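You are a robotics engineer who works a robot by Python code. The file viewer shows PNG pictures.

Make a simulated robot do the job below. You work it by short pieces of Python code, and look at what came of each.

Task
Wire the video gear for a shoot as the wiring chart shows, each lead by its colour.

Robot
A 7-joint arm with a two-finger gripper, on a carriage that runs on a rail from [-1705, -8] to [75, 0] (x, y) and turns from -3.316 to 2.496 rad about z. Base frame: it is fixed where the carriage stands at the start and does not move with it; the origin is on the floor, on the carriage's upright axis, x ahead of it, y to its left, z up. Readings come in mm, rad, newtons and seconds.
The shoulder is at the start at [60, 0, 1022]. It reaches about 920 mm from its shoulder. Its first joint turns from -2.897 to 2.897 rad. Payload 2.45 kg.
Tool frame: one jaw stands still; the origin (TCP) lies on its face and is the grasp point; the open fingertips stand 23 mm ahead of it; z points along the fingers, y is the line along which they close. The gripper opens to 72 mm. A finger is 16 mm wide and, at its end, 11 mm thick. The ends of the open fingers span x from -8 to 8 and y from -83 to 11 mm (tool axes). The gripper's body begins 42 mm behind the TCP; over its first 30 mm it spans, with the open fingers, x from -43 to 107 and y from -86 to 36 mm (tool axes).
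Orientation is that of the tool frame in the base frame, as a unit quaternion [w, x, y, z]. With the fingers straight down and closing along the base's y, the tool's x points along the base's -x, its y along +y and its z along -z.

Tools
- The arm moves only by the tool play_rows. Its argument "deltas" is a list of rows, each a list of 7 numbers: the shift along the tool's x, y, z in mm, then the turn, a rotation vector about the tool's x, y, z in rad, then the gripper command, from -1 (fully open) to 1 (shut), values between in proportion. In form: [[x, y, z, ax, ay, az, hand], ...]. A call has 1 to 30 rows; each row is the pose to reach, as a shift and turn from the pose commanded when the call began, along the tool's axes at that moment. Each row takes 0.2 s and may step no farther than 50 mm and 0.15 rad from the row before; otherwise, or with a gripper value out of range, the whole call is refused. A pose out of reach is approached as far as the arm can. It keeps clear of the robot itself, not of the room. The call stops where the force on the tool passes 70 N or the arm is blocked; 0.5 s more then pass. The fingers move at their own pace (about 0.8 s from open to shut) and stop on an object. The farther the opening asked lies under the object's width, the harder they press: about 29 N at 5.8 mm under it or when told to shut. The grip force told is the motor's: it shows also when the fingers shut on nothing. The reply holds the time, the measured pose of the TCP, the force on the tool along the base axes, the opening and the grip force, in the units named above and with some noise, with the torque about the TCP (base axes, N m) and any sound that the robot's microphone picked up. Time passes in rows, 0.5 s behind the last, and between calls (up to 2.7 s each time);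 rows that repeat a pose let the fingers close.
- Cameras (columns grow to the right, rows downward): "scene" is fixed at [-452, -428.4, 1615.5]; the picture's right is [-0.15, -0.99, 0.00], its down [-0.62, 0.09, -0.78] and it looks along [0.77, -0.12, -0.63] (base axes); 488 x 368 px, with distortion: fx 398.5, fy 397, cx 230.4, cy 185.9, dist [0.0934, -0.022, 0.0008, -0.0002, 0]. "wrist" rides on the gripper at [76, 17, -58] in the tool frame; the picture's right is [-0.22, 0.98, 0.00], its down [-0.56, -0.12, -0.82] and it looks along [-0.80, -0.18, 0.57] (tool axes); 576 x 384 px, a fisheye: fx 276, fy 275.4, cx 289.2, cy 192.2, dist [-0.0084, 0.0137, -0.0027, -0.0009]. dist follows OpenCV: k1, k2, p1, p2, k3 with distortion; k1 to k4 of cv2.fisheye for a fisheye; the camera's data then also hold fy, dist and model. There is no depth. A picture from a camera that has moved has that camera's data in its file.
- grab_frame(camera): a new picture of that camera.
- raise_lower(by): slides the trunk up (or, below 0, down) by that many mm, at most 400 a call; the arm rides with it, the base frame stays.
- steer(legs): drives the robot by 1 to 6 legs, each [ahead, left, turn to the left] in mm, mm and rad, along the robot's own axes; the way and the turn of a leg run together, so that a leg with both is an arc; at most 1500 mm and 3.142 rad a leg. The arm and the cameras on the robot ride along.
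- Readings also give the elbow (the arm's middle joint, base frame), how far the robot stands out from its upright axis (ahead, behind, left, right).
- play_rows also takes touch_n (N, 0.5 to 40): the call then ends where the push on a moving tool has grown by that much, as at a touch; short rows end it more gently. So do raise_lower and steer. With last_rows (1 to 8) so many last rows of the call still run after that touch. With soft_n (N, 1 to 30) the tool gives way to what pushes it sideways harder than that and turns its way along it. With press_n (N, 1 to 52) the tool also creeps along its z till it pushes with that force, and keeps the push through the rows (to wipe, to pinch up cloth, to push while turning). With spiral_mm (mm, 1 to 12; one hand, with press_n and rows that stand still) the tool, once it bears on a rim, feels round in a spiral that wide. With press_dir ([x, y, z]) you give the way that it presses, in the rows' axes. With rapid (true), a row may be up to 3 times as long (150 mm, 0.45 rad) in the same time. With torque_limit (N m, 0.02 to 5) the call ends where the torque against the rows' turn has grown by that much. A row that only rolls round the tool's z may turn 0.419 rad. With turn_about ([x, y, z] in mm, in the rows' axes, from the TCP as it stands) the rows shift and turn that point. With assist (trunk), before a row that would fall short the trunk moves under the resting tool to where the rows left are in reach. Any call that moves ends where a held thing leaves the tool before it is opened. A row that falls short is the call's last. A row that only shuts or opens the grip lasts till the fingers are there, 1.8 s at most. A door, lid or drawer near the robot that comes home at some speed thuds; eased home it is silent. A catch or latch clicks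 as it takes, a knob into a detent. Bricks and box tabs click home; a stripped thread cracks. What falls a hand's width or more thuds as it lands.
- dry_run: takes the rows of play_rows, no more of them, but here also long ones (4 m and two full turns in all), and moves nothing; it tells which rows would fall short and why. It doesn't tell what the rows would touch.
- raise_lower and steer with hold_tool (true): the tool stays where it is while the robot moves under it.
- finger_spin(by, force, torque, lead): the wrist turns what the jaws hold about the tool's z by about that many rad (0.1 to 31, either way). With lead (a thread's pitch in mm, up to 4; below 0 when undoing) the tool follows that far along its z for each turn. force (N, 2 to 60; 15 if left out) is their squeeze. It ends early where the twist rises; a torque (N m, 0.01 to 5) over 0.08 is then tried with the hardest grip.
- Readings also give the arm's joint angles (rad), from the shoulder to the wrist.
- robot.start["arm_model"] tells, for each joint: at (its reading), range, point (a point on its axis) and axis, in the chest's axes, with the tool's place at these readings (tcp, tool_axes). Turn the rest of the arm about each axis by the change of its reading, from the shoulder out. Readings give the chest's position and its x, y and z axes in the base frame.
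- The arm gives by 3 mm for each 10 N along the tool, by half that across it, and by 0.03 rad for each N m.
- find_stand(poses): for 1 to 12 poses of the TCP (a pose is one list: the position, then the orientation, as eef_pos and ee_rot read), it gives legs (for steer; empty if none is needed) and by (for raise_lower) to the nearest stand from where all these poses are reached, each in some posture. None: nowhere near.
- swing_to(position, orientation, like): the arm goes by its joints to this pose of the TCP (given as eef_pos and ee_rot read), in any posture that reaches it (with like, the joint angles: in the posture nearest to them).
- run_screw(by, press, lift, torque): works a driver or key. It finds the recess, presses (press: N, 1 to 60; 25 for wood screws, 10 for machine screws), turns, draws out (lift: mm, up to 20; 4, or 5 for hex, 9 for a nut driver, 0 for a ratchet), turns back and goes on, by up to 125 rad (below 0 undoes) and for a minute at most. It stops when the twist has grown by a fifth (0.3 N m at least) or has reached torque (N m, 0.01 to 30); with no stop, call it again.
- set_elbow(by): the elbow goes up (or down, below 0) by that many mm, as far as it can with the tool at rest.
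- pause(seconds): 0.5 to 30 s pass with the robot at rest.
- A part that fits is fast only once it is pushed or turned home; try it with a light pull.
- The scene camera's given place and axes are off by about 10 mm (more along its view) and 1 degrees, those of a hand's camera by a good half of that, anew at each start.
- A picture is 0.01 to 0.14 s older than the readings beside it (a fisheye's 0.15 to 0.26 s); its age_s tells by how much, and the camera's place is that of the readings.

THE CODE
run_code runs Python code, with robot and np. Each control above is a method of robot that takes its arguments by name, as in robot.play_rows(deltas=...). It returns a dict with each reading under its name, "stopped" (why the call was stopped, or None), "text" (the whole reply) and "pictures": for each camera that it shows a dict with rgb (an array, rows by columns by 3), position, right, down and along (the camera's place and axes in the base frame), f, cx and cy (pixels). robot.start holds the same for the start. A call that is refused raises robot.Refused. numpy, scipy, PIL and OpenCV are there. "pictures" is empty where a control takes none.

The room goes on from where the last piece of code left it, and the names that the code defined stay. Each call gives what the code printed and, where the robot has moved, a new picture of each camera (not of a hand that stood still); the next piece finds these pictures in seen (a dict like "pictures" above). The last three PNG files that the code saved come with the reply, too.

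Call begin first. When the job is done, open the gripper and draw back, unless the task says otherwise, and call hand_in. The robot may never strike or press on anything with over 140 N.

Request:
begin()

```text
The code runs in /workdir/runs/start0.
time_s: 0.0
eef_pos: [-113.4, -246.2, 1213.4]
ee_rot: [-0.001, 0.001, 1.0, 0.001]
ft_force: [-0.5, 0.3, -0.5]
moment: [-0.01, -0.02, 0.0]
gripper_width: 71.9
gripper_force: 0.0
joint angles: [0.944, -0.319, -0.935, 1.944, -0.764, 1.674, -2.314]
elbow: [-27.5, 67.7, 1416.0]
trunk travel left (down, up): [-505.0, 85.0]
robot x, y, heading: [0.4, 1.4, 0.001]
stands out: [285.0, 1916.0, 219.0, 333.0]
chest position: [-0.4, 0.1, 1021.9]
chest axes: [[1.0, 0.0, 0.0], [0.0, 1.0, 0.0], [0.0, 0.0, 1.0]]
at 0 s; pictures: scene, wrist
```

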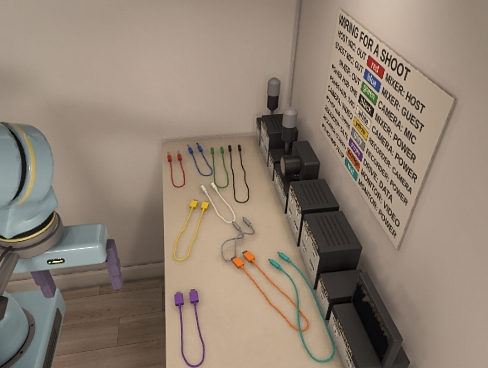

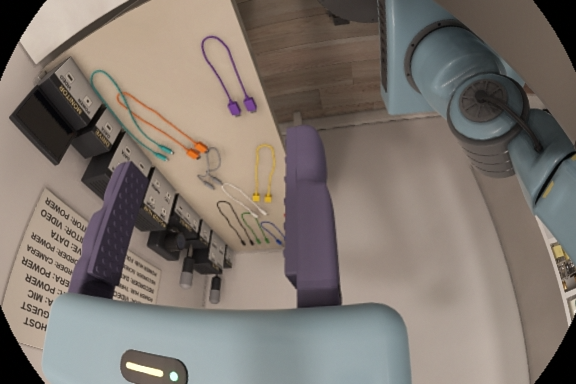

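```python
import numpy as np, cv2, os
from PIL import Image
s=robot.start
print({k:v for k,v in s.items() if k not in ('pictures','text')})
for k,p in s['pictures'].items():
    print(k,{a:b for a,b in p.items() if a!='rgb'})
def save(img,name,scale=1,crop=None):
    im=Image.fromarray(img)
    if crop: im=im.crop(crop)
    if scale!=1: im=im.resize((int(im.width*scale),int(im.height*scale)),Image.LANCZOS)
    im.save(name)
save(s['pictures']['scene']['rgb'],'a.png',3)
save(s['pictures']['wrist']['rgb'],'b.png',3)
print(os.getcwd())
```

```text
{'stopped': None, 'time_s': 0.0, 'eef_pos': [-113.4, -246.2, 1213.4], 'ee_rot': [-0.001, 0.001, 1.0, 0.001], 'ft_force': [-0.5, 0.3, -0.5], 'moment': [-0.01, -0.02, 0.0], 'gripper_width': 71.9, 'gripper_force': 0.0, 'joint angles': [0.944, -0.319, -0.935, 1.944, -0.764, 1.674, -2.314], 'elbow': [-27.5, 67.7, 1416.0], 'trunk travel left (down, up)': [-505.0, 85.0], 'robot x, y, heading': [0.4, 1.4, 0.001], 'stands out': [285.0, 1916.0, 219.0, 333.0], 'chest position': [-0.4, 0.1, 1021.9], 'chest axes': [[1.0, 0.0, 0.0], [0.0, 1.0, 0.0], [0.0, 0.0, 1.0]], 'arm_model': {'at': [0.94352, -0.31905, -0.93585, 1.94447, -0.76533, 1.67342, -2.31448], 'range': [[-2.86234, 2.86234], [-1.46608, 2.05949], [-2.56563, 2.56563], [0.03491, 2.56563], [-2.86234, 2.86234], [-2.86234, 2.86234], [-3.00197, 3.00197]], 'point': [[60.0, 0.0, -168.4], [60.0, 0.0, 0.0], [37.6, 30.9, 115.6], [-27.0, 67.5, 392.5], [-62.1, -35.7, 411.0], [-113.2, -246.6, 372.7], [-113.2, -246.6, 302.7]], 'axis': [[0.0, 0.0, -1.0], [0.8096, 0.587, 0.0], [-0.1841, 0.2539, 0.9496], [0.9289, -0.2708, 0.2525], [-0.2319, -0.9571, -0.1735], [0.6373, -0.5863, -0.5001], [0.0002, 0.0001, -1.0]], 'slides': [False, False, False, False, False, False, False], 'tcp': [-113.2, -246.6, 191.1],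 'tool_axes': [[-1.0, 0.0002, -0.0002], [0.0002, 1.0, 0.0001], [0.0002, 0.0001, -1.0]]}}
scene {'position': array([-452. , -428.4, 1615.5]), 'right': array([-0.149 , -0.9888,  0.    ]), 'down': array([-0.624 ,  0.094 , -0.7757]), 'along': array([ 0.7671, -0.1156, -0.6311]), 'f': 398.5, 'cx': 230.4, 'cy': 185.9, 'fy': 397.0, 'dist': array([ 0.0934, -0.022 ,  0.0008, -0.0002,  0.    ]), 'model': 'radial', 'age_s': 0.032}
wrist {'position': array([-188.1, -228.8, 1269.3]), 'right': array([ 0.217 ,  0.9762, -0.0016]), 'down': array([ 0.5593, -0.123 ,  0.8198]), 'along': array([ 0.8   , -0.1788, -0.5727]), 'f': 276.0, 'cx': 289.2, 'cy': 192.2, 'fy': 275.4, 'dist': array([-0.0084,  0.0137, -0.0027, -0.0009]), 'model': 'fisheye', 'age_s': 0.174}
/workdir/runs/start0
at 0 s; pictures: a.png, b.png
```

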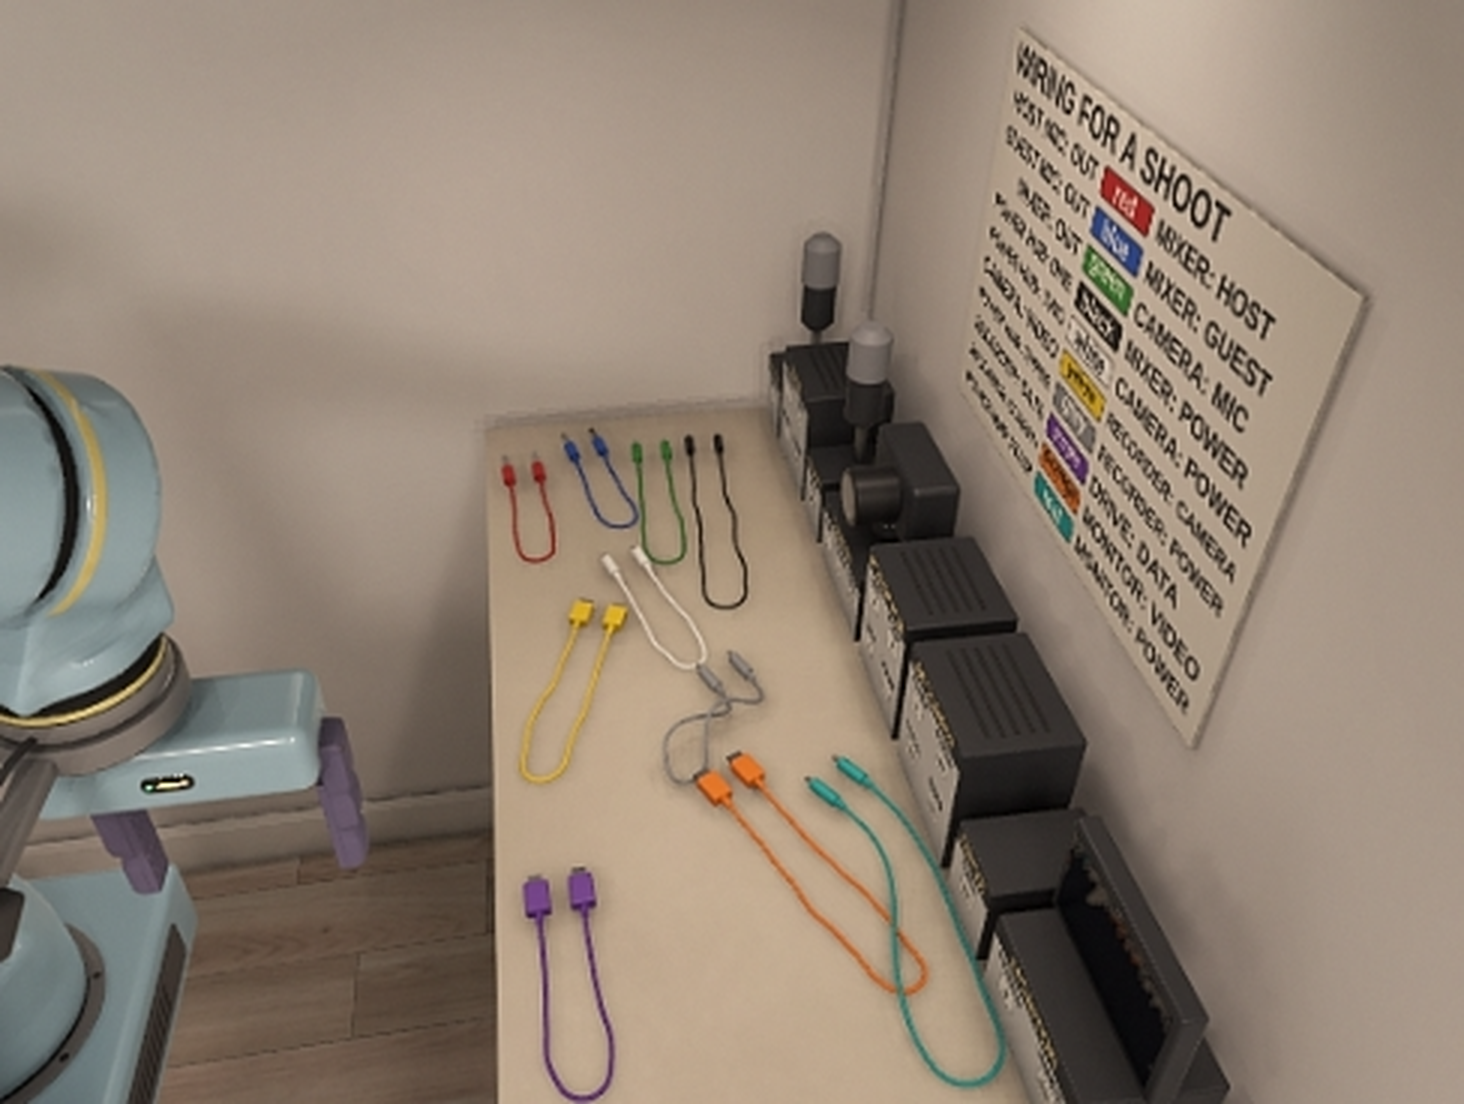

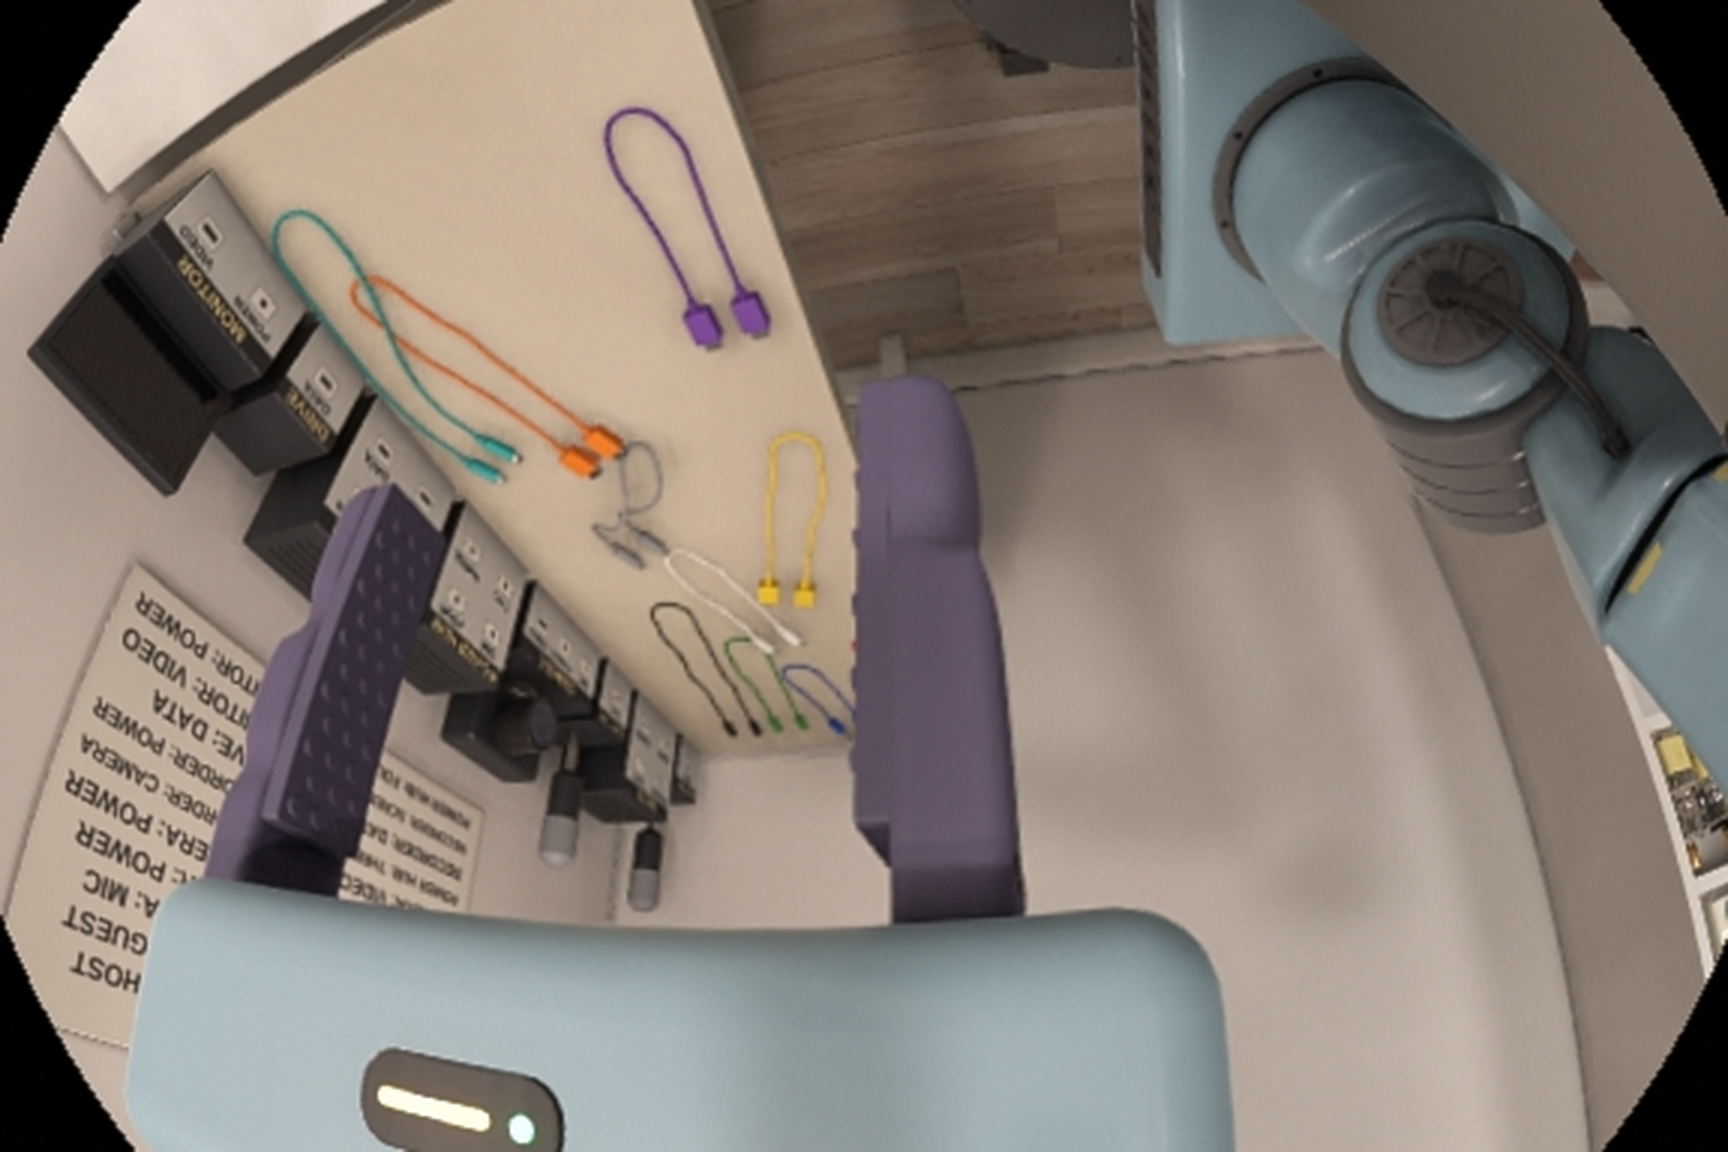

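```python
lib = r'''
import numpy as np, cv2, pickle
from PIL import Image, ImageDraw
from scipy.spatial.transform import Rotation as Rot
def q2R(q): return Rot.from_quat([q[1],q[2],q[3],q[0]]).as_matrix()
def R2q(R):
    q=Rot.from_matrix(R).as_quat(); return [float(q[3]),float(q[0]),float(q[1]),float(q[2])]
def unit(v): v=np.array(v,float); return v/np.linalg.norm(v)
def camR(p):
    R=np.stack([p['right'],p['down'],p['along']],1); u,_,vt=np.linalg.svd(R); return u@vt
def Kof(p): return np.array([[p['f'],0,p['cx']],[0,p['fy'],p['cy']],[0,0,1.]])
def pix2cam(p,uv):
    uv=np.array(uv,float).reshape(-1,2)
    if p['model']=='fisheye':
        x=(uv[:,0]-p['cx'])/p['f']; y=(uv[:,1]-p['cy'])/p['fy']; td=np.hypot(x,y)+1e-12; t=td.copy(); k=p['dist']
        for _ in range(10):
            t2=t*t; t=td/(1+k[0]*t2+k[1]*t2**2+k[2]*t2**3+k[3]*t2**4)
        d=np.stack([np.sin(t)*x/td,np.sin(t)*y/td,np.cos(t)],1)
    else:
        n=cv2.undistortPoints(uv.reshape(-1,1,2),Kof(p),np.array(p['dist'])).reshape(-1,2)
        d=np.c_[n,np.ones(len(n))]; d/=np.linalg.norm(d,axis=1)[:,None]
    return d
def cam2pix(p,X):
    X=np.array(X,float).reshape(-1,3)
    if p['model']=='fisheye':
        r=np.hypot(X[:,0],X[:,1])+1e-12; t=np.arctan2(r,X[:,2]); t2=t*t; k=p['dist']
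        td=t*(1+k[0]*t2+k[1]*t2**2+k[2]*t2**3+k[3]*t2**4)
        return np.stack([p['cx']+p['f']*td*X[:,0]/r,p['cy']+p['fy']*td*X[:,1]/r],1)
    x=X[:,0]/X[:,2]; y=X[:,1]/X[:,2]; r2=x*x+y*y; k=p['dist']
    rad=1+k[0]*r2+k[1]*r2**2+k[4]*r2**3
    xd=x*rad+2*k[2]*x*y+k[3]*(r2+2*x*x); yd=y*rad+k[2]*(r2+2*y*y)+2*k[3]*x*y
    return np.stack([p['cx']+p['f']*xd,p['cy']+p['fy']*yd],1)
def ray(p,uv): return pix2cam(p,uv)@camR(p).T
def proj(p,X): return cam2pix(p,(np.array(X,float).reshape(-1,3)-p['position'])@camR(p))
def onplane(p,uv,ax,val):
    d=ray(p,uv); t=(val-p['position'][ax])/d[:,ax]; return p['position']+d*t[:,None]
def tri(obs):
    A=np.zeros((3,3)); b=np.zeros(3)
    for p,uv in obs:
        d=ray(p,uv)[0]; M=np.eye(3)-np.outer(d,d); A+=M; b+=M@p['position']
    X=np.linalg.solve(A,b)
    return X,[np.round(proj(p,X)[0]-uv,1) for p,uv in obs]
def save(img,name,scale=1,crop=None):
    im=Image.fromarray(img)
    if crop: im=im.crop(crop)
    if scale!=1: im=im.resize((int(im.width*scale),int(im.height*scale)),Image.BICUBIC)
    im.save(name)
def rectify(p,o,ex,ey,w,h,res):
    # o: top-left corner; ex, ey: unit vectors of picture right / down; w,h in mm; res px/mm
    W=int(w*res);H=int(h*res)
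    u,v=np.meshgrid((np.arange(W)+.5)/res,(np.arange(H)+.5)/res)
    X=np.array(o,float)+u.reshape(-1,1)*np.array(ex,float)+v.reshape(-1,1)*np.array(ey,float)
    uv=proj(p,X).reshape(H,W,2).astype(np.float32)
    return cv2.remap(p['rgb'],uv[...,0],uv[...,1],cv2.INTER_CUBIC)
'''
open('lib.py','w').write(lib); exec(lib)
np.set_printoptions(precision=2,suppress=True,linewidth=160)
S=s['pictures']['scene'];W=s['pictures']['wrist']
for n,a,b in [('purple1',(179,299),(251,104)),('purple2',(194,296),(234,108)),('yel1',(193.5,204),(268,199)),('yel2',(205,205.5),(256,197.5)),('or1',(238,262.5),(201,147)),('or2',(249,256.5),(193,153.5)),('teal1',(275,263.5),(165,149)),('black2',(239.5,148),(243,242)),('mic',(289.5,116),(186,280)),('mic2',(274,86),(215,296)),('chartcorner',(397.5,248),(45,187.5))]:
    print(n,tri([(S,a),(W,b)]))
```

```text
purple1 (array([ 151.48, -391.52,  774.92]), [array([-0. , -0.1]), array([-0. , -0.1])])
purple2 (array([ 146.32, -428.52,  784.89]), [array([0. , 0.2]), array([0. , 0.2])])
yel1 (array([ 482.79, -449.73,  796.49]), [array([-1.2, -2. ]), array([-1.3, -2. ])])
yel2 (array([ 473.37, -485.12,  792.89]), [array([-1. , -1.8]), array([-1.1, -1.8])])
or1 (array([ 229.92, -550.95,  793.63]), [array([-0.2, -0.9]), array([-0.3, -0.9])])
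or2 (array([ 246.09, -583.44,  793.63]), [array([-0.2, -1. ]), array([-0.3, -1. ])])
teal1 (array([ 203.07, -644.08,  803.02]), [array([-0.1, -0.4]), array([-0.1, -0.4])])
black2 (array([ 770.38, -642.16,  796.27]), [array([-1.2, -1.7]), array([-1.2, -1.5])])
mic (array([ 585.24, -762.37, 1019.84]), [array([-1. , -1.5]), array([-0.9, -1.3])])
mic2 (array([ 807.06, -764.51, 1016.42]), [array([-1.6, -2. ]), array([-1.4, -1.6])])
chartcorner (array([  45.87, -843.39, 1003.89]), [array([-0.1, -0.3]), array([-0.1, -0.2])])
at 0 s; pictures: none, as the robot has not moved
```

```python
def topview(p,x0,x1,y0,y1,z,res,grid=50):
    # picture: right = -x ; down = +y  (as seen by someone standing on the rail and facing the devices)
    img=rectify(p,[x1,y0,z],[-1,0,0],[0,1,0],x1-x0,y1-y0,res).copy()
    if grid:
        for x in range(int(np.ceil(x0/grid))*grid,int(x1)+1,grid):
            u=int((x1-x)*res); cv2.line(img,(u,0),(u,8),(255,0,0),1); cv2.putText(img,str(x),(u-12,20),0,0.4,(255,0,0),1)
        for y in range(int(np.ceil(y0/grid))*grid,int(y1)+1,grid):
            v=int((y-y0)*res); cv2.line(img,(0,v),(8,v),(255,0,0),1); cv2.putText(img,str(y),(10,v+4),0,0.4,(255,0,0),1)
    return img
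save(topview(S,-200,950,-850,-300,788,1.4),'a.png')
save(topview(W,-200,950,-850,-300,788,1.4),'b.png')
save(rectify(S,[600,-845,1450],[-1,0,0],[0,0,-1],700,500,2),'c.png')
```

```text
at 0 s; pictures: a.png, b.png, c.png
```

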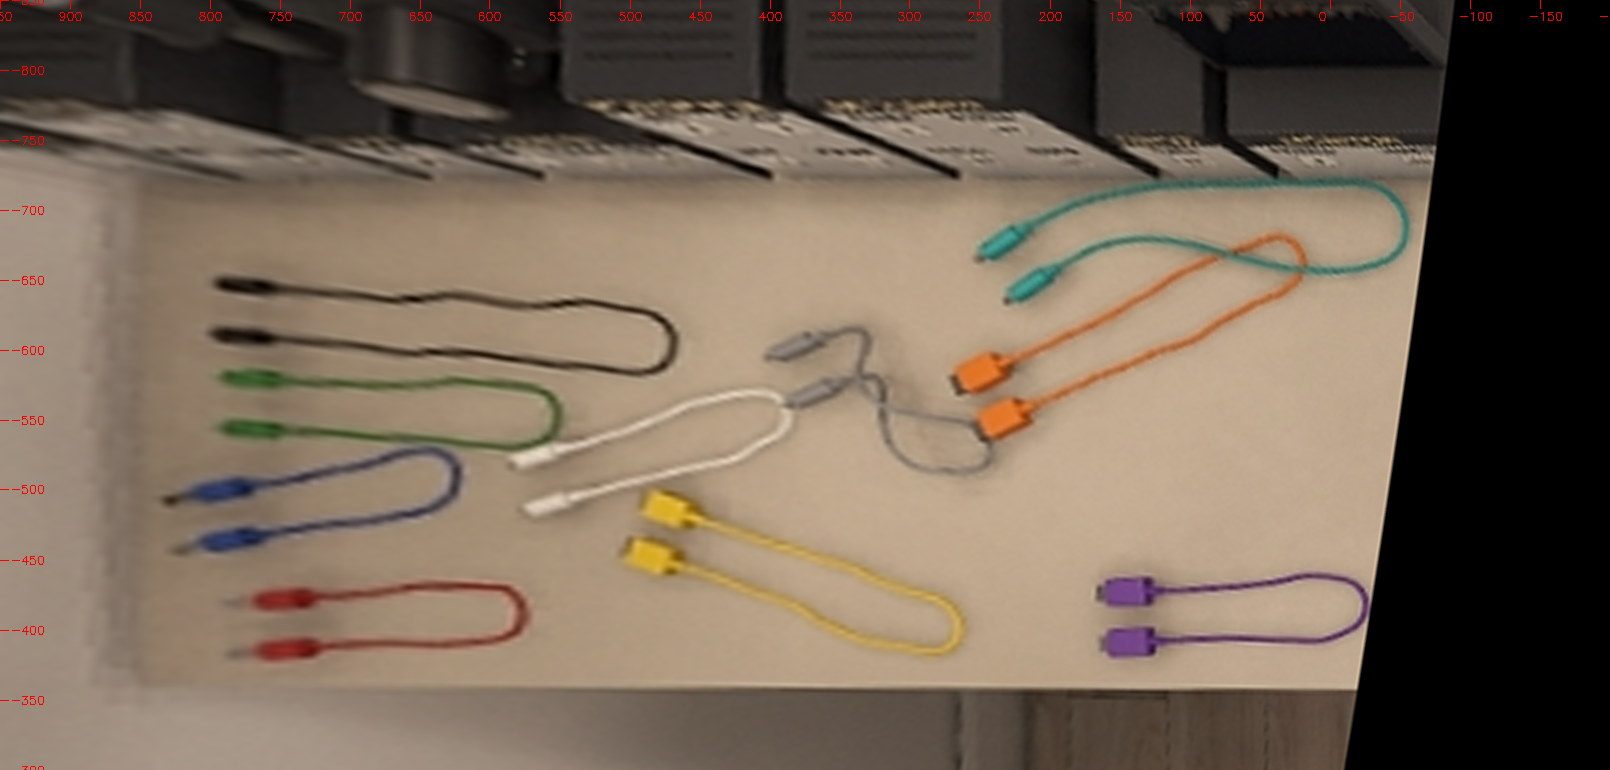

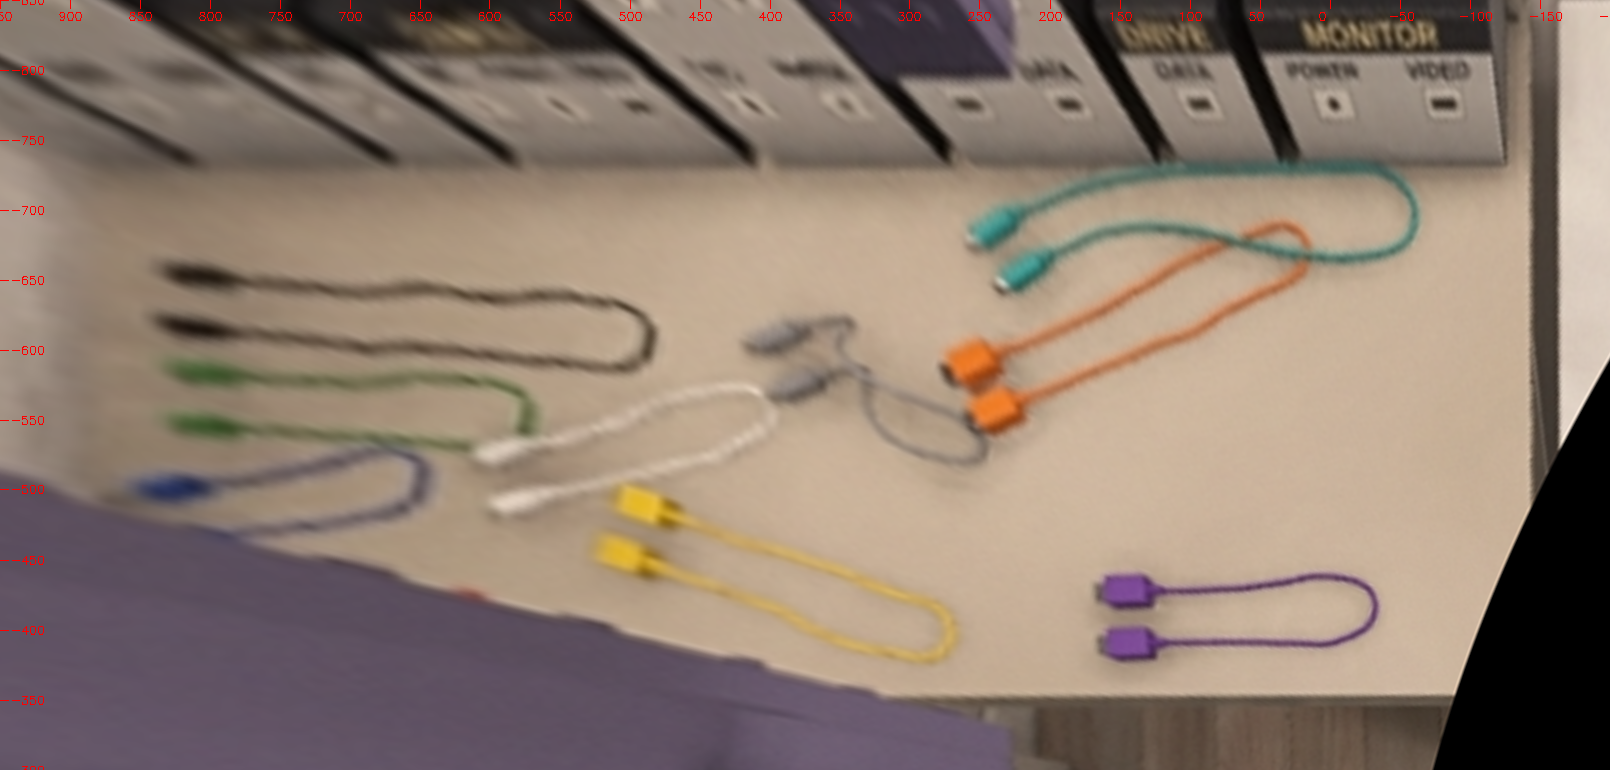

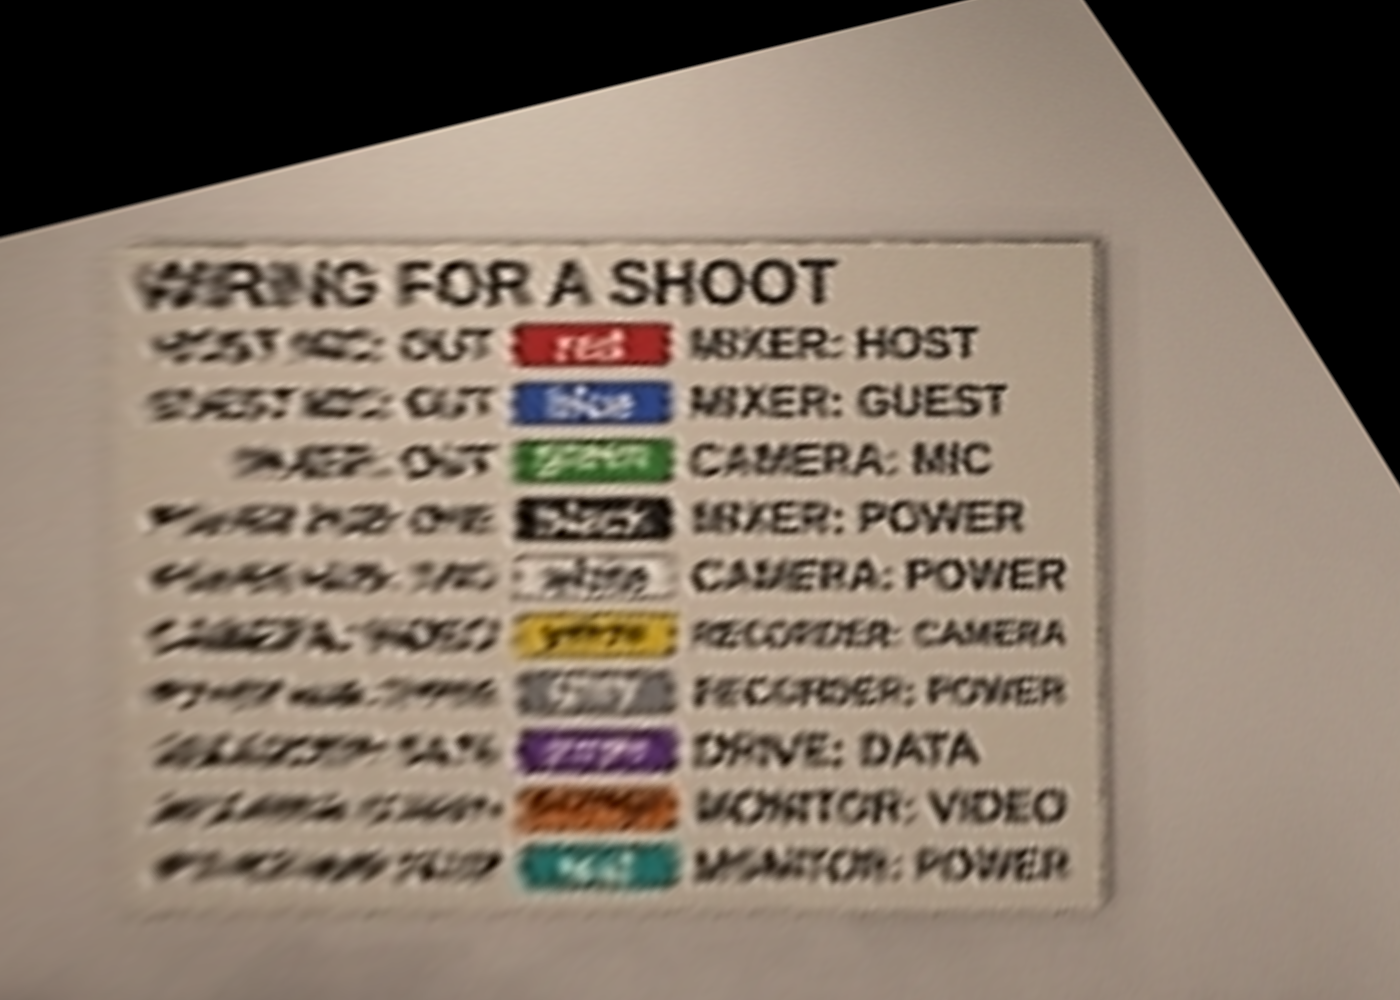

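```python
lib2 = r'''
AM=robot.start['arm_model']
A_at=np.array(AM['at']);A_pt=np.array(AM['point']);A_ax=np.array([unit(a) for a in AM['axis']]);A_rng=np.array(AM['range'])
A_tcp=np.array(AM['tcp']);A_R=np.array(AM['tool_axes']).T
def rodr(a,t):
    K=np.array([[0,-a[2],a[1]],[a[2],0,-a[0]],[-a[1],a[0],0]]); return np.eye(3)+np.sin(t)*K+(1-np.cos(t))*K@K
def fk(q,base=(0,0,1022,0),full=False):
    R=rodr([0,0,1],base[3]); t=np.array(base[:3],float); pts=[];axs=[]
    for i in range(7):
        pts.append(R@A_pt[i]+t); axs.append(R@A_ax[i])
        Ri=rodr(A_ax[i],q[i]-A_at[i]); ti=A_pt[i]-Ri@A_pt[i]
        t=R@ti+t; R=R@Ri
    p=R@A_tcp+t; Rt=R@A_R
    if full: return p,Rt,np.array(pts),np.array(axs)
    return p,Rt
def ik(p,R,q0,base,iters=100):
    q=np.array(q0,float)
    for it in range(iters):
        pp,RR,pts,axs=fk(q,base,True)
        e=np.r_[(np.array(p)-pp)/300,Rot.from_matrix(R@RR.T).as_rotvec()]
        if np.linalg.norm(e)<1e-4: return q,True
        J=np.r_[np.cross(axs,pp-pts).T/300,axs.T]
        dq=J.T@np.linalg.solve(J@J.T+1e-3*np.eye(6),e)
        m=np.abs(dq).max()
        if m>0.3: dq*=0.3/m
        q=np.clip(q+dq,A_rng[:,0],A_rng[:,1])
    return q,False
def toolR(yaw,tilt,opt='A',roll=0):
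    # yaw: heading (deg) of "forward" f in base; tilt: deg by which the fingers lean forward from straight down
    y=np.radians(yaw);t=np.radians(tilt)
    f=np.array([np.cos(y),np.sin(y),0]);u=np.array([0,0,1.])
    z=np.sin(t)*f-np.cos(t)*u
    x=-(np.cos(t)*f+np.sin(t)*u) if opt=='A' else (np.cos(t)*f+np.sin(t)*u)
    R=np.stack([x,np.cross(z,x),z],1)
    if roll: R=rodr(f,np.radians(roll))@R
    return R
'''
open('lib2.py','w').write(lib2); exec(lib2)
print(fk(s['joint angles']))
print(tri([(S,(58,290)),(W,(389,113))]))
for x in [-80,400,600,700,760,820]:
    for opt,t in [('A',0),('A',25),('B',55)]:
        R=toolR(-90,t,opt)
        try:
            r=robot.find_stand(poses=[[x,-695,835]+R2q(R)])
            print(x,opt,t,r['text'])
        except Exception as e: print(x,opt,t,e)
```

```text
(array([-112.84, -246.7 , 1213.32]), array([[-1.,  0.,  0.],
       [ 0.,  1., -0.],
       [-0., -0., -1.]]))
(array([280.29, -71.05, 716.48]), [array([-0.8, -1.8]), array([-0.9, -1.8])])
-80 A 0 legs: [[-69.5, -0.3, 0.0], [0.0, 0.0, -0.524]]
by: 0.0
-80 A 25 legs: [[-69.5, -0.3, 0.0], [0.0, 0.0, -0.524]]
by: 0.0
-80 B 55 legs: []
by: 0.0
400 A 0 legs: None
by: None
400 A 25 legs: [[71.9, 0.4, 0.0], [0.0, 0.0, -0.262]]
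by: 0.0
400 B 55 legs: [[71.9, 0.4, 0.0], [0.0, 0.0, -0.262]]
by: 0.0
600 A 0 legs: None
by: None
600 A 25 legs: None
by: None
600 B 55 legs: None
by: None
700 A 0 legs: None
by: None
700 A 25 legs: None
by: None
700 B 55 legs: None
by: None
760 A 0 legs: None
by: None
760 A 25 legs: None
by: None
760 B 55 legs: None
by: None
820 A 0 legs: None
by: None
820 A 25 legs: None
by: None
820 B 55 legs: None
by: None
at 0 s; pictures: scene, wrist
```

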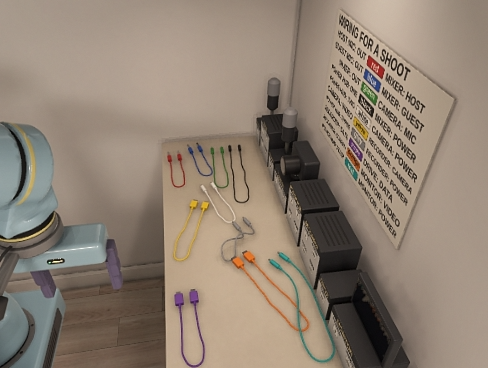

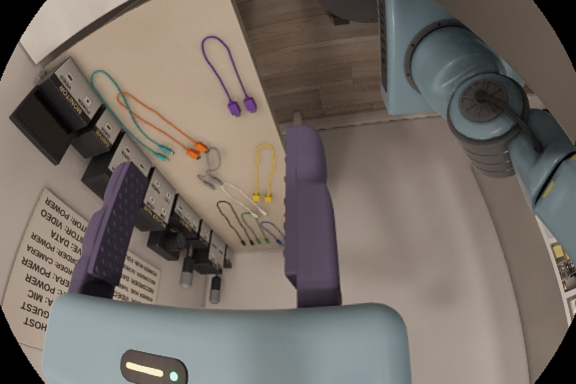

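```python
lib3 = r'''
class St: pass
if 'st' not in globals():
    st=St(); st.r=robot.start; st.grip=-1.0; st.log=[]; st.pics=[]
    st.p=np.array(robot.start['eef_pos']); st.R=q2R(robot.start['ee_rot'])   # commanded pose (tracked)
def upd(r,resync=False):
    st.r=r
    if resync: st.p=np.array(r['eef_pos']); st.R=q2R(r['ee_rot'])
    return r
def mp(): return np.array(st.r['eef_pos'])
def mR(): return q2R(st.r['ee_rot'])
def mbase():
    a=np.array(st.r['chest axes'][0]); return list(st.r['chest position'])+[np.arctan2(a[1],a[0])]
def brief(r=None):
    r=r or st.r
    e=Rot.from_matrix(q2R(r['ee_rot'])@st.R.T).as_rotvec()
    print('t',r['time_s'],'pos',r['eef_pos'],'err',np.round(np.array(r['eef_pos'])-st.p,1),np.round(np.degrees(e),1),'F',r['ft_force'],'M',r['moment'],'w',r['gripper_width'],r['gripper_force'],'stop',r['stopped'])
    known=('time_s','eef_pos','ee_rot','ft_force','moment','gripper_','joint angles','elbow','trunk travel','robot x','stands out','chest ')
    for l in r['text'].split('\n'):
        if l.strip() and not l.startswith(known): print('   >',l)
def g_of(w): return float(np.clip(1-2*w/72.,-1,1))
def mkrows(wps,step=30,astep=0.1,hold=0):
    # wps: list of (p,R,grip) in base frame
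    out=[]; p0,R0=st.p,st.R
    for p,R,g in wps:
        p=np.array(p,float); rv=Rot.from_matrix(R0.T@R).as_rotvec()
        n=max(1,int(np.ceil(max(np.linalg.norm(p-p0)/step,np.linalg.norm(rv)/astep)-1e-9)))
        for i in range(1,n+1):
            out.append((p0+(p-p0)*i/n,R0@Rot.from_rotvec(rv*i/n).as_matrix(),g))
        p0,R0=p,R
    out+= [out[-1]]*hold
    return out
def rel(ps):
    return [[float(v) for v in np.r_[st.R.T@(p-st.p),Rot.from_matrix(st.R.T@R).as_rotvec(),g]] for p,R,g in ps]
def path(wps,step=30,astep=0.1,hold=0,quiet=False,**kw):
    ps=mkrows(wps,step,astep,hold)
    while ps:
        ch,ps=ps[:30],ps[30:]
        r=robot.play_rows(deltas=rel(ch),**kw); upd(r); st.grip=ch[-1][2]
        if r['stopped'] or 'press_n' in kw or 'soft_n' in kw:
            upd(r,True); break
        st.p,st.R=ch[-1][0],ch[-1][1]
        if np.linalg.norm(mp()-st.p)>8:
            print('!! fell short',mp()-st.p); upd(r,True); break
    if not quiet: brief()
    return r
def goto(p=None,R=None,w=None,**kw):
    return path([(st.p if p is None else p,st.R if R is None else R,st.grip if w is None else g_of(w))],**kw)
def dry(wps):
    r=robot.dry_run(deltas=rel([(np.array(p,float),R,-1) for p,R in wps])); print(r['text']); return r
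def snap(tag=None,wait=0.5):
    r=upd(robot.pause(seconds=wait))
    g=robot.grab_frame(camera='wrist'); P=dict(g['pictures']['wrist'])
    P['tp']=(np.array(r['eef_pos'])+np.array(g.get('eef_pos',r['eef_pos'])))/2; P['tR']=q2R(r['ee_rot']); P['cp']=st.p.copy(); P['cR']=st.R.copy(); P['tag']=tag; P['q']=r['joint angles']
    P['id']=len(st.pics); st.pics.append(P); return P
'''
open('lib3.py','w').write(lib3); exec(lib3)
dry([([100,-350,1200],toolR(-45,0)),([250,-400,1100],toolR(-90,45))])
```

```text
every row is in reach
at 0 s; pictures: scene, wrist
```

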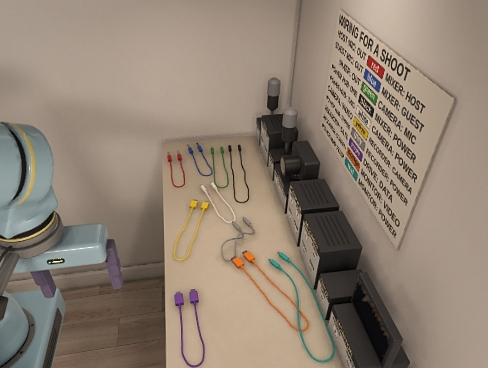

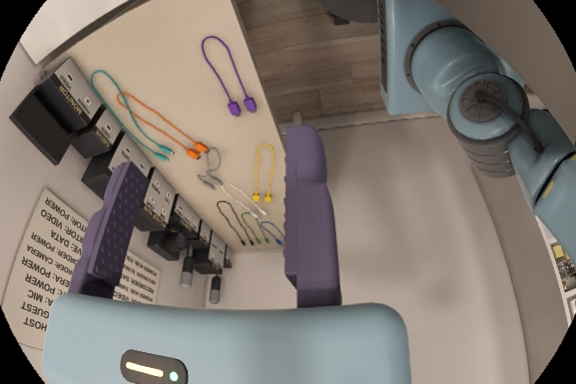

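```python
path([([100,-350,1200],toolR(-45,0),-1),([300,-560,1200],toolR(-90,50),-1)])
print(st.r['text'])
P=snap('chart')
save(rectify(P,[600,-845,1400],[-1,0,0],[0,0,-1],620,450,2),'c.png')
save(P['rgb'][::-1,::-1],'a.png',2.5)
```

```text
t 4.5 pos [302.4, -559.3, 1202.1] err [2.4 0.7 2.1] [ 0.1 -0.   0.2] F [-0.3, -0.3, -0.2] M [-0.02, -0.03, 0.0] w 71.9 0.0 stop None
   > joints allow a turn about the tool's z of: [3.84, -4.014]
time_s: 4.5
eef_pos: [302.4, -559.3, 1202.1]
ee_rot: [0.299, 0.64, 0.642, -0.298]
ft_force: [-0.3, -0.3, -0.2]
moment: [-0.02, -0.03, 0.0]
gripper_width: 71.9
gripper_force: 0.0
joint angles: [0.522, 0.407, -0.737, 1.588, -0.325, 0.518, 0.475]
elbow: [208.7, -115.2, 1384.1]
joints allow a turn about the tool's z of: [3.84, -4.014]
trunk travel left (down, up): [-505.0, 85.0]
robot x, y, heading: [0.4, 1.4, 0.001]
stands out: [365.0, 1916.0, 218.0, 583.0]
chest position: [-0.7, 0.3, 1021.9]
chest axes: [[1.0, 0.0, 0.0003], [0.0, 1.0, -0.0002], [-0.0003, 0.0002, 1.0]]
at 5 s; pictures: scene, wrist, c.png, a.png
```

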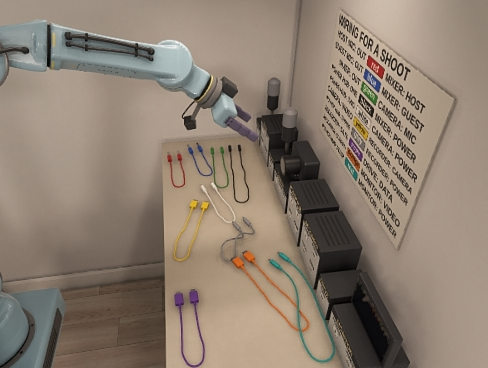

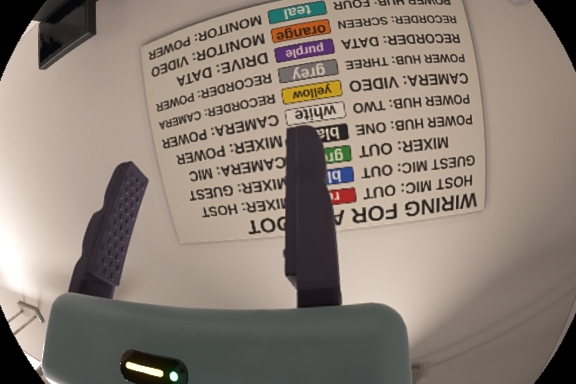

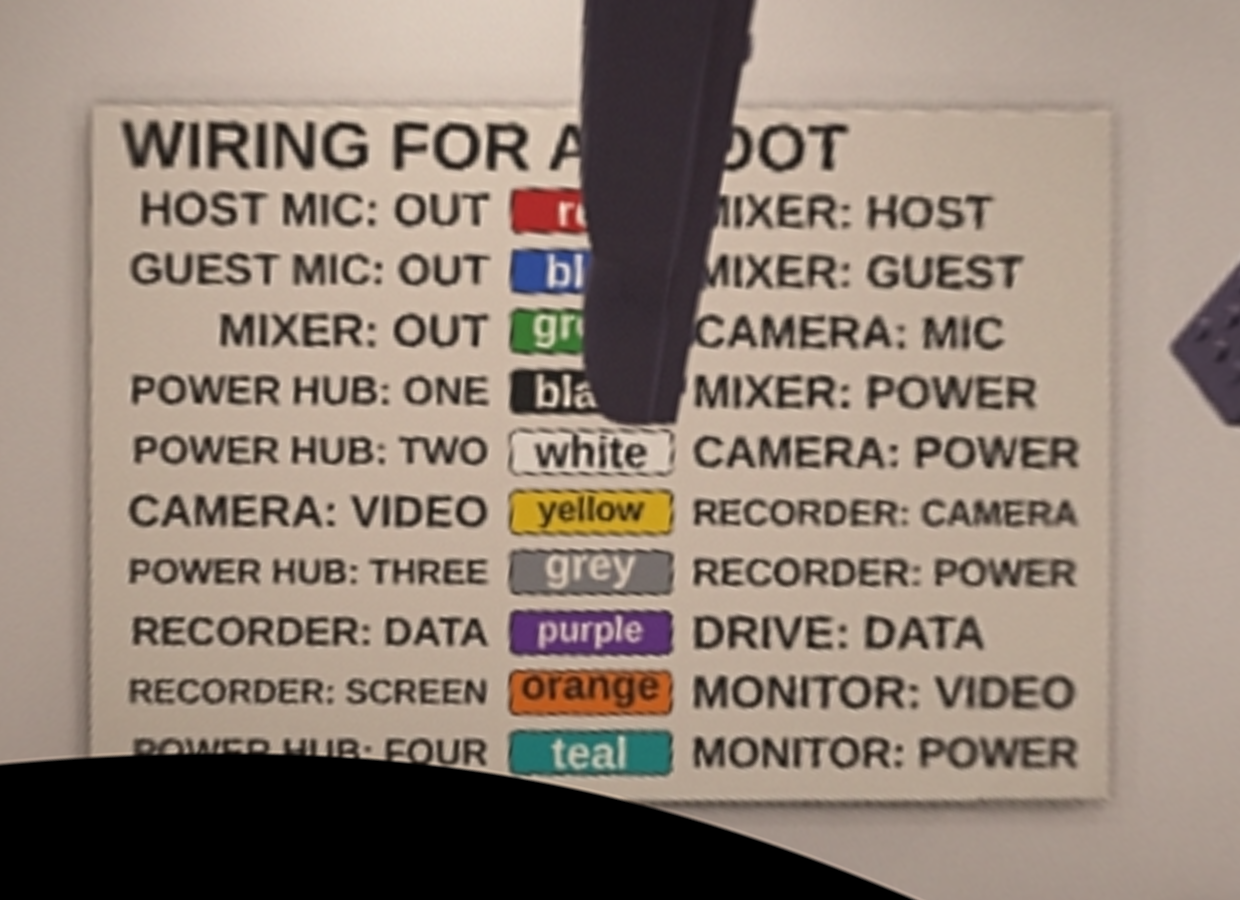

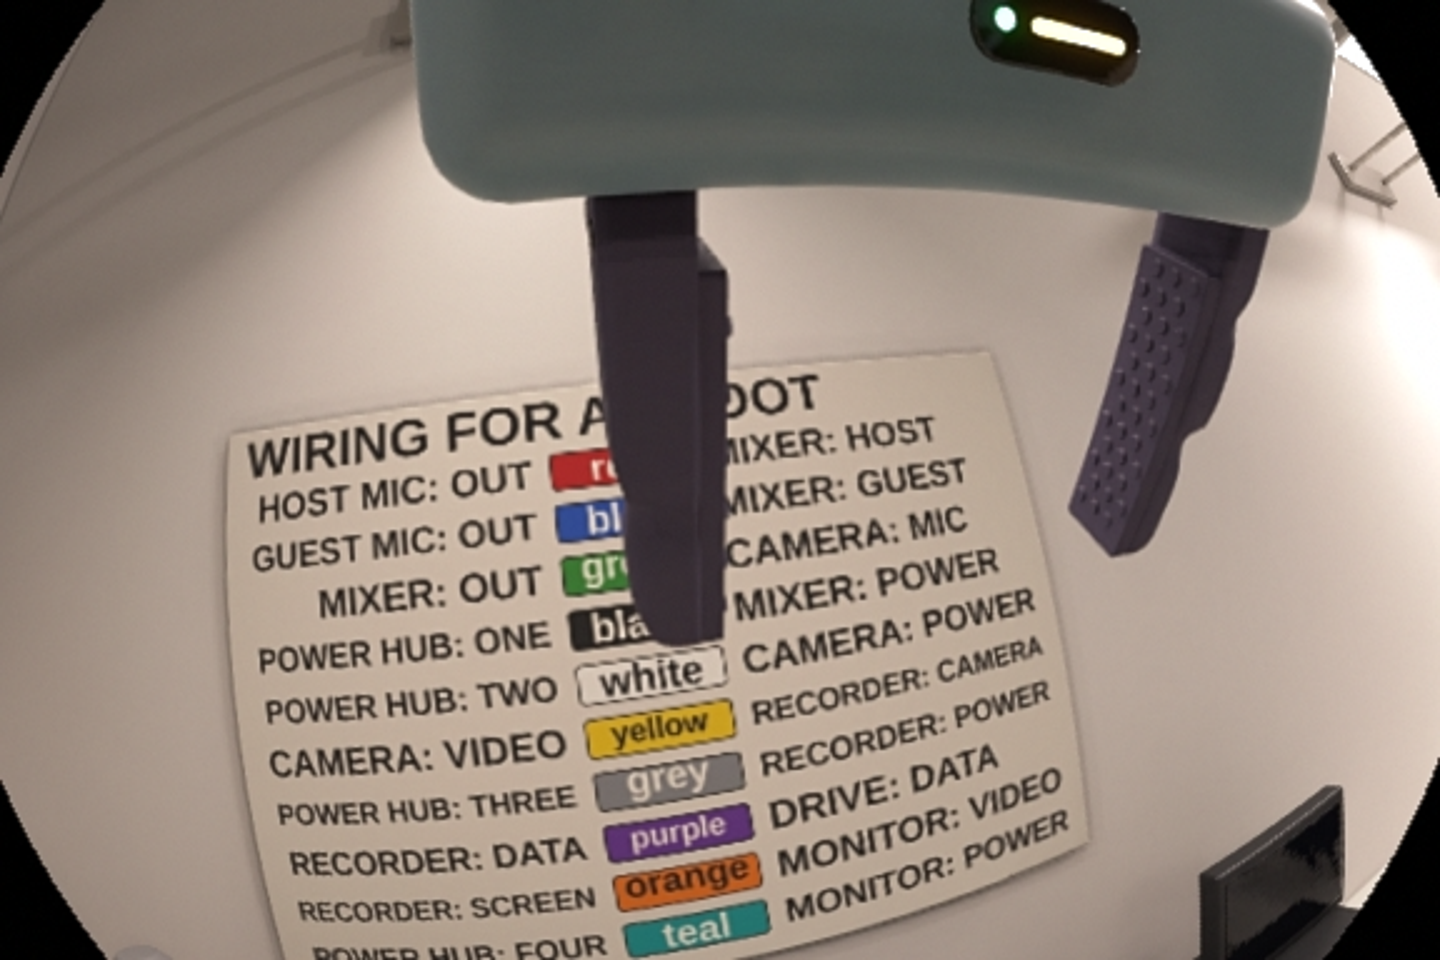

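```python
upd(st.r,True)
goto([300,-530,930],toolR(-90,10))
P=snap('s1')
def faceview(p,x0,x1,z0,z1,y,res,grid=50):
    img=rectify(p,[x1,y,z1],[-1,0,0],[0,0,-1],x1-x0,z1-z0,res).copy()
    if grid:
        for x in range(int(np.ceil(x0/grid))*grid,int(x1)+1,grid):
            u=int((x1-x)*res); cv2.line(img,(u,0),(u,8),(255,0,0),1); cv2.putText(img,str(x),(u-12,20),0,0.4,(255,0,0),1)
        for z in range(int(np.ceil(z0/grid))*grid,int(z1)+1,grid):
            v=int((z1-z)*res); cv2.line(img,(0,v),(8,v),(255,0,0),1); cv2.putText(img,str(z),(10,v+4),0,0.4,(255,0,0),1)
    return img
save(faceview(P,-150,850,750,1050,-728,1.6),'c.png')
save(P['rgb'][::-1,::-1],'a.png',2.5)
```

```text
t 7.5 pos [298.1, -531.6, 929.6] err [-1.9 -1.6 -0.4] [-0.3 -0.4  0. ] F [0.2, -0.3, -0.4] M [-0.01, -0.02, 0.0] w 71.9 0.0 stop None
   > joints allow a turn about the tool's z of: [4.538, -3.84]
at 8 s; pictures: scene, wrist, c.png, a.png
```

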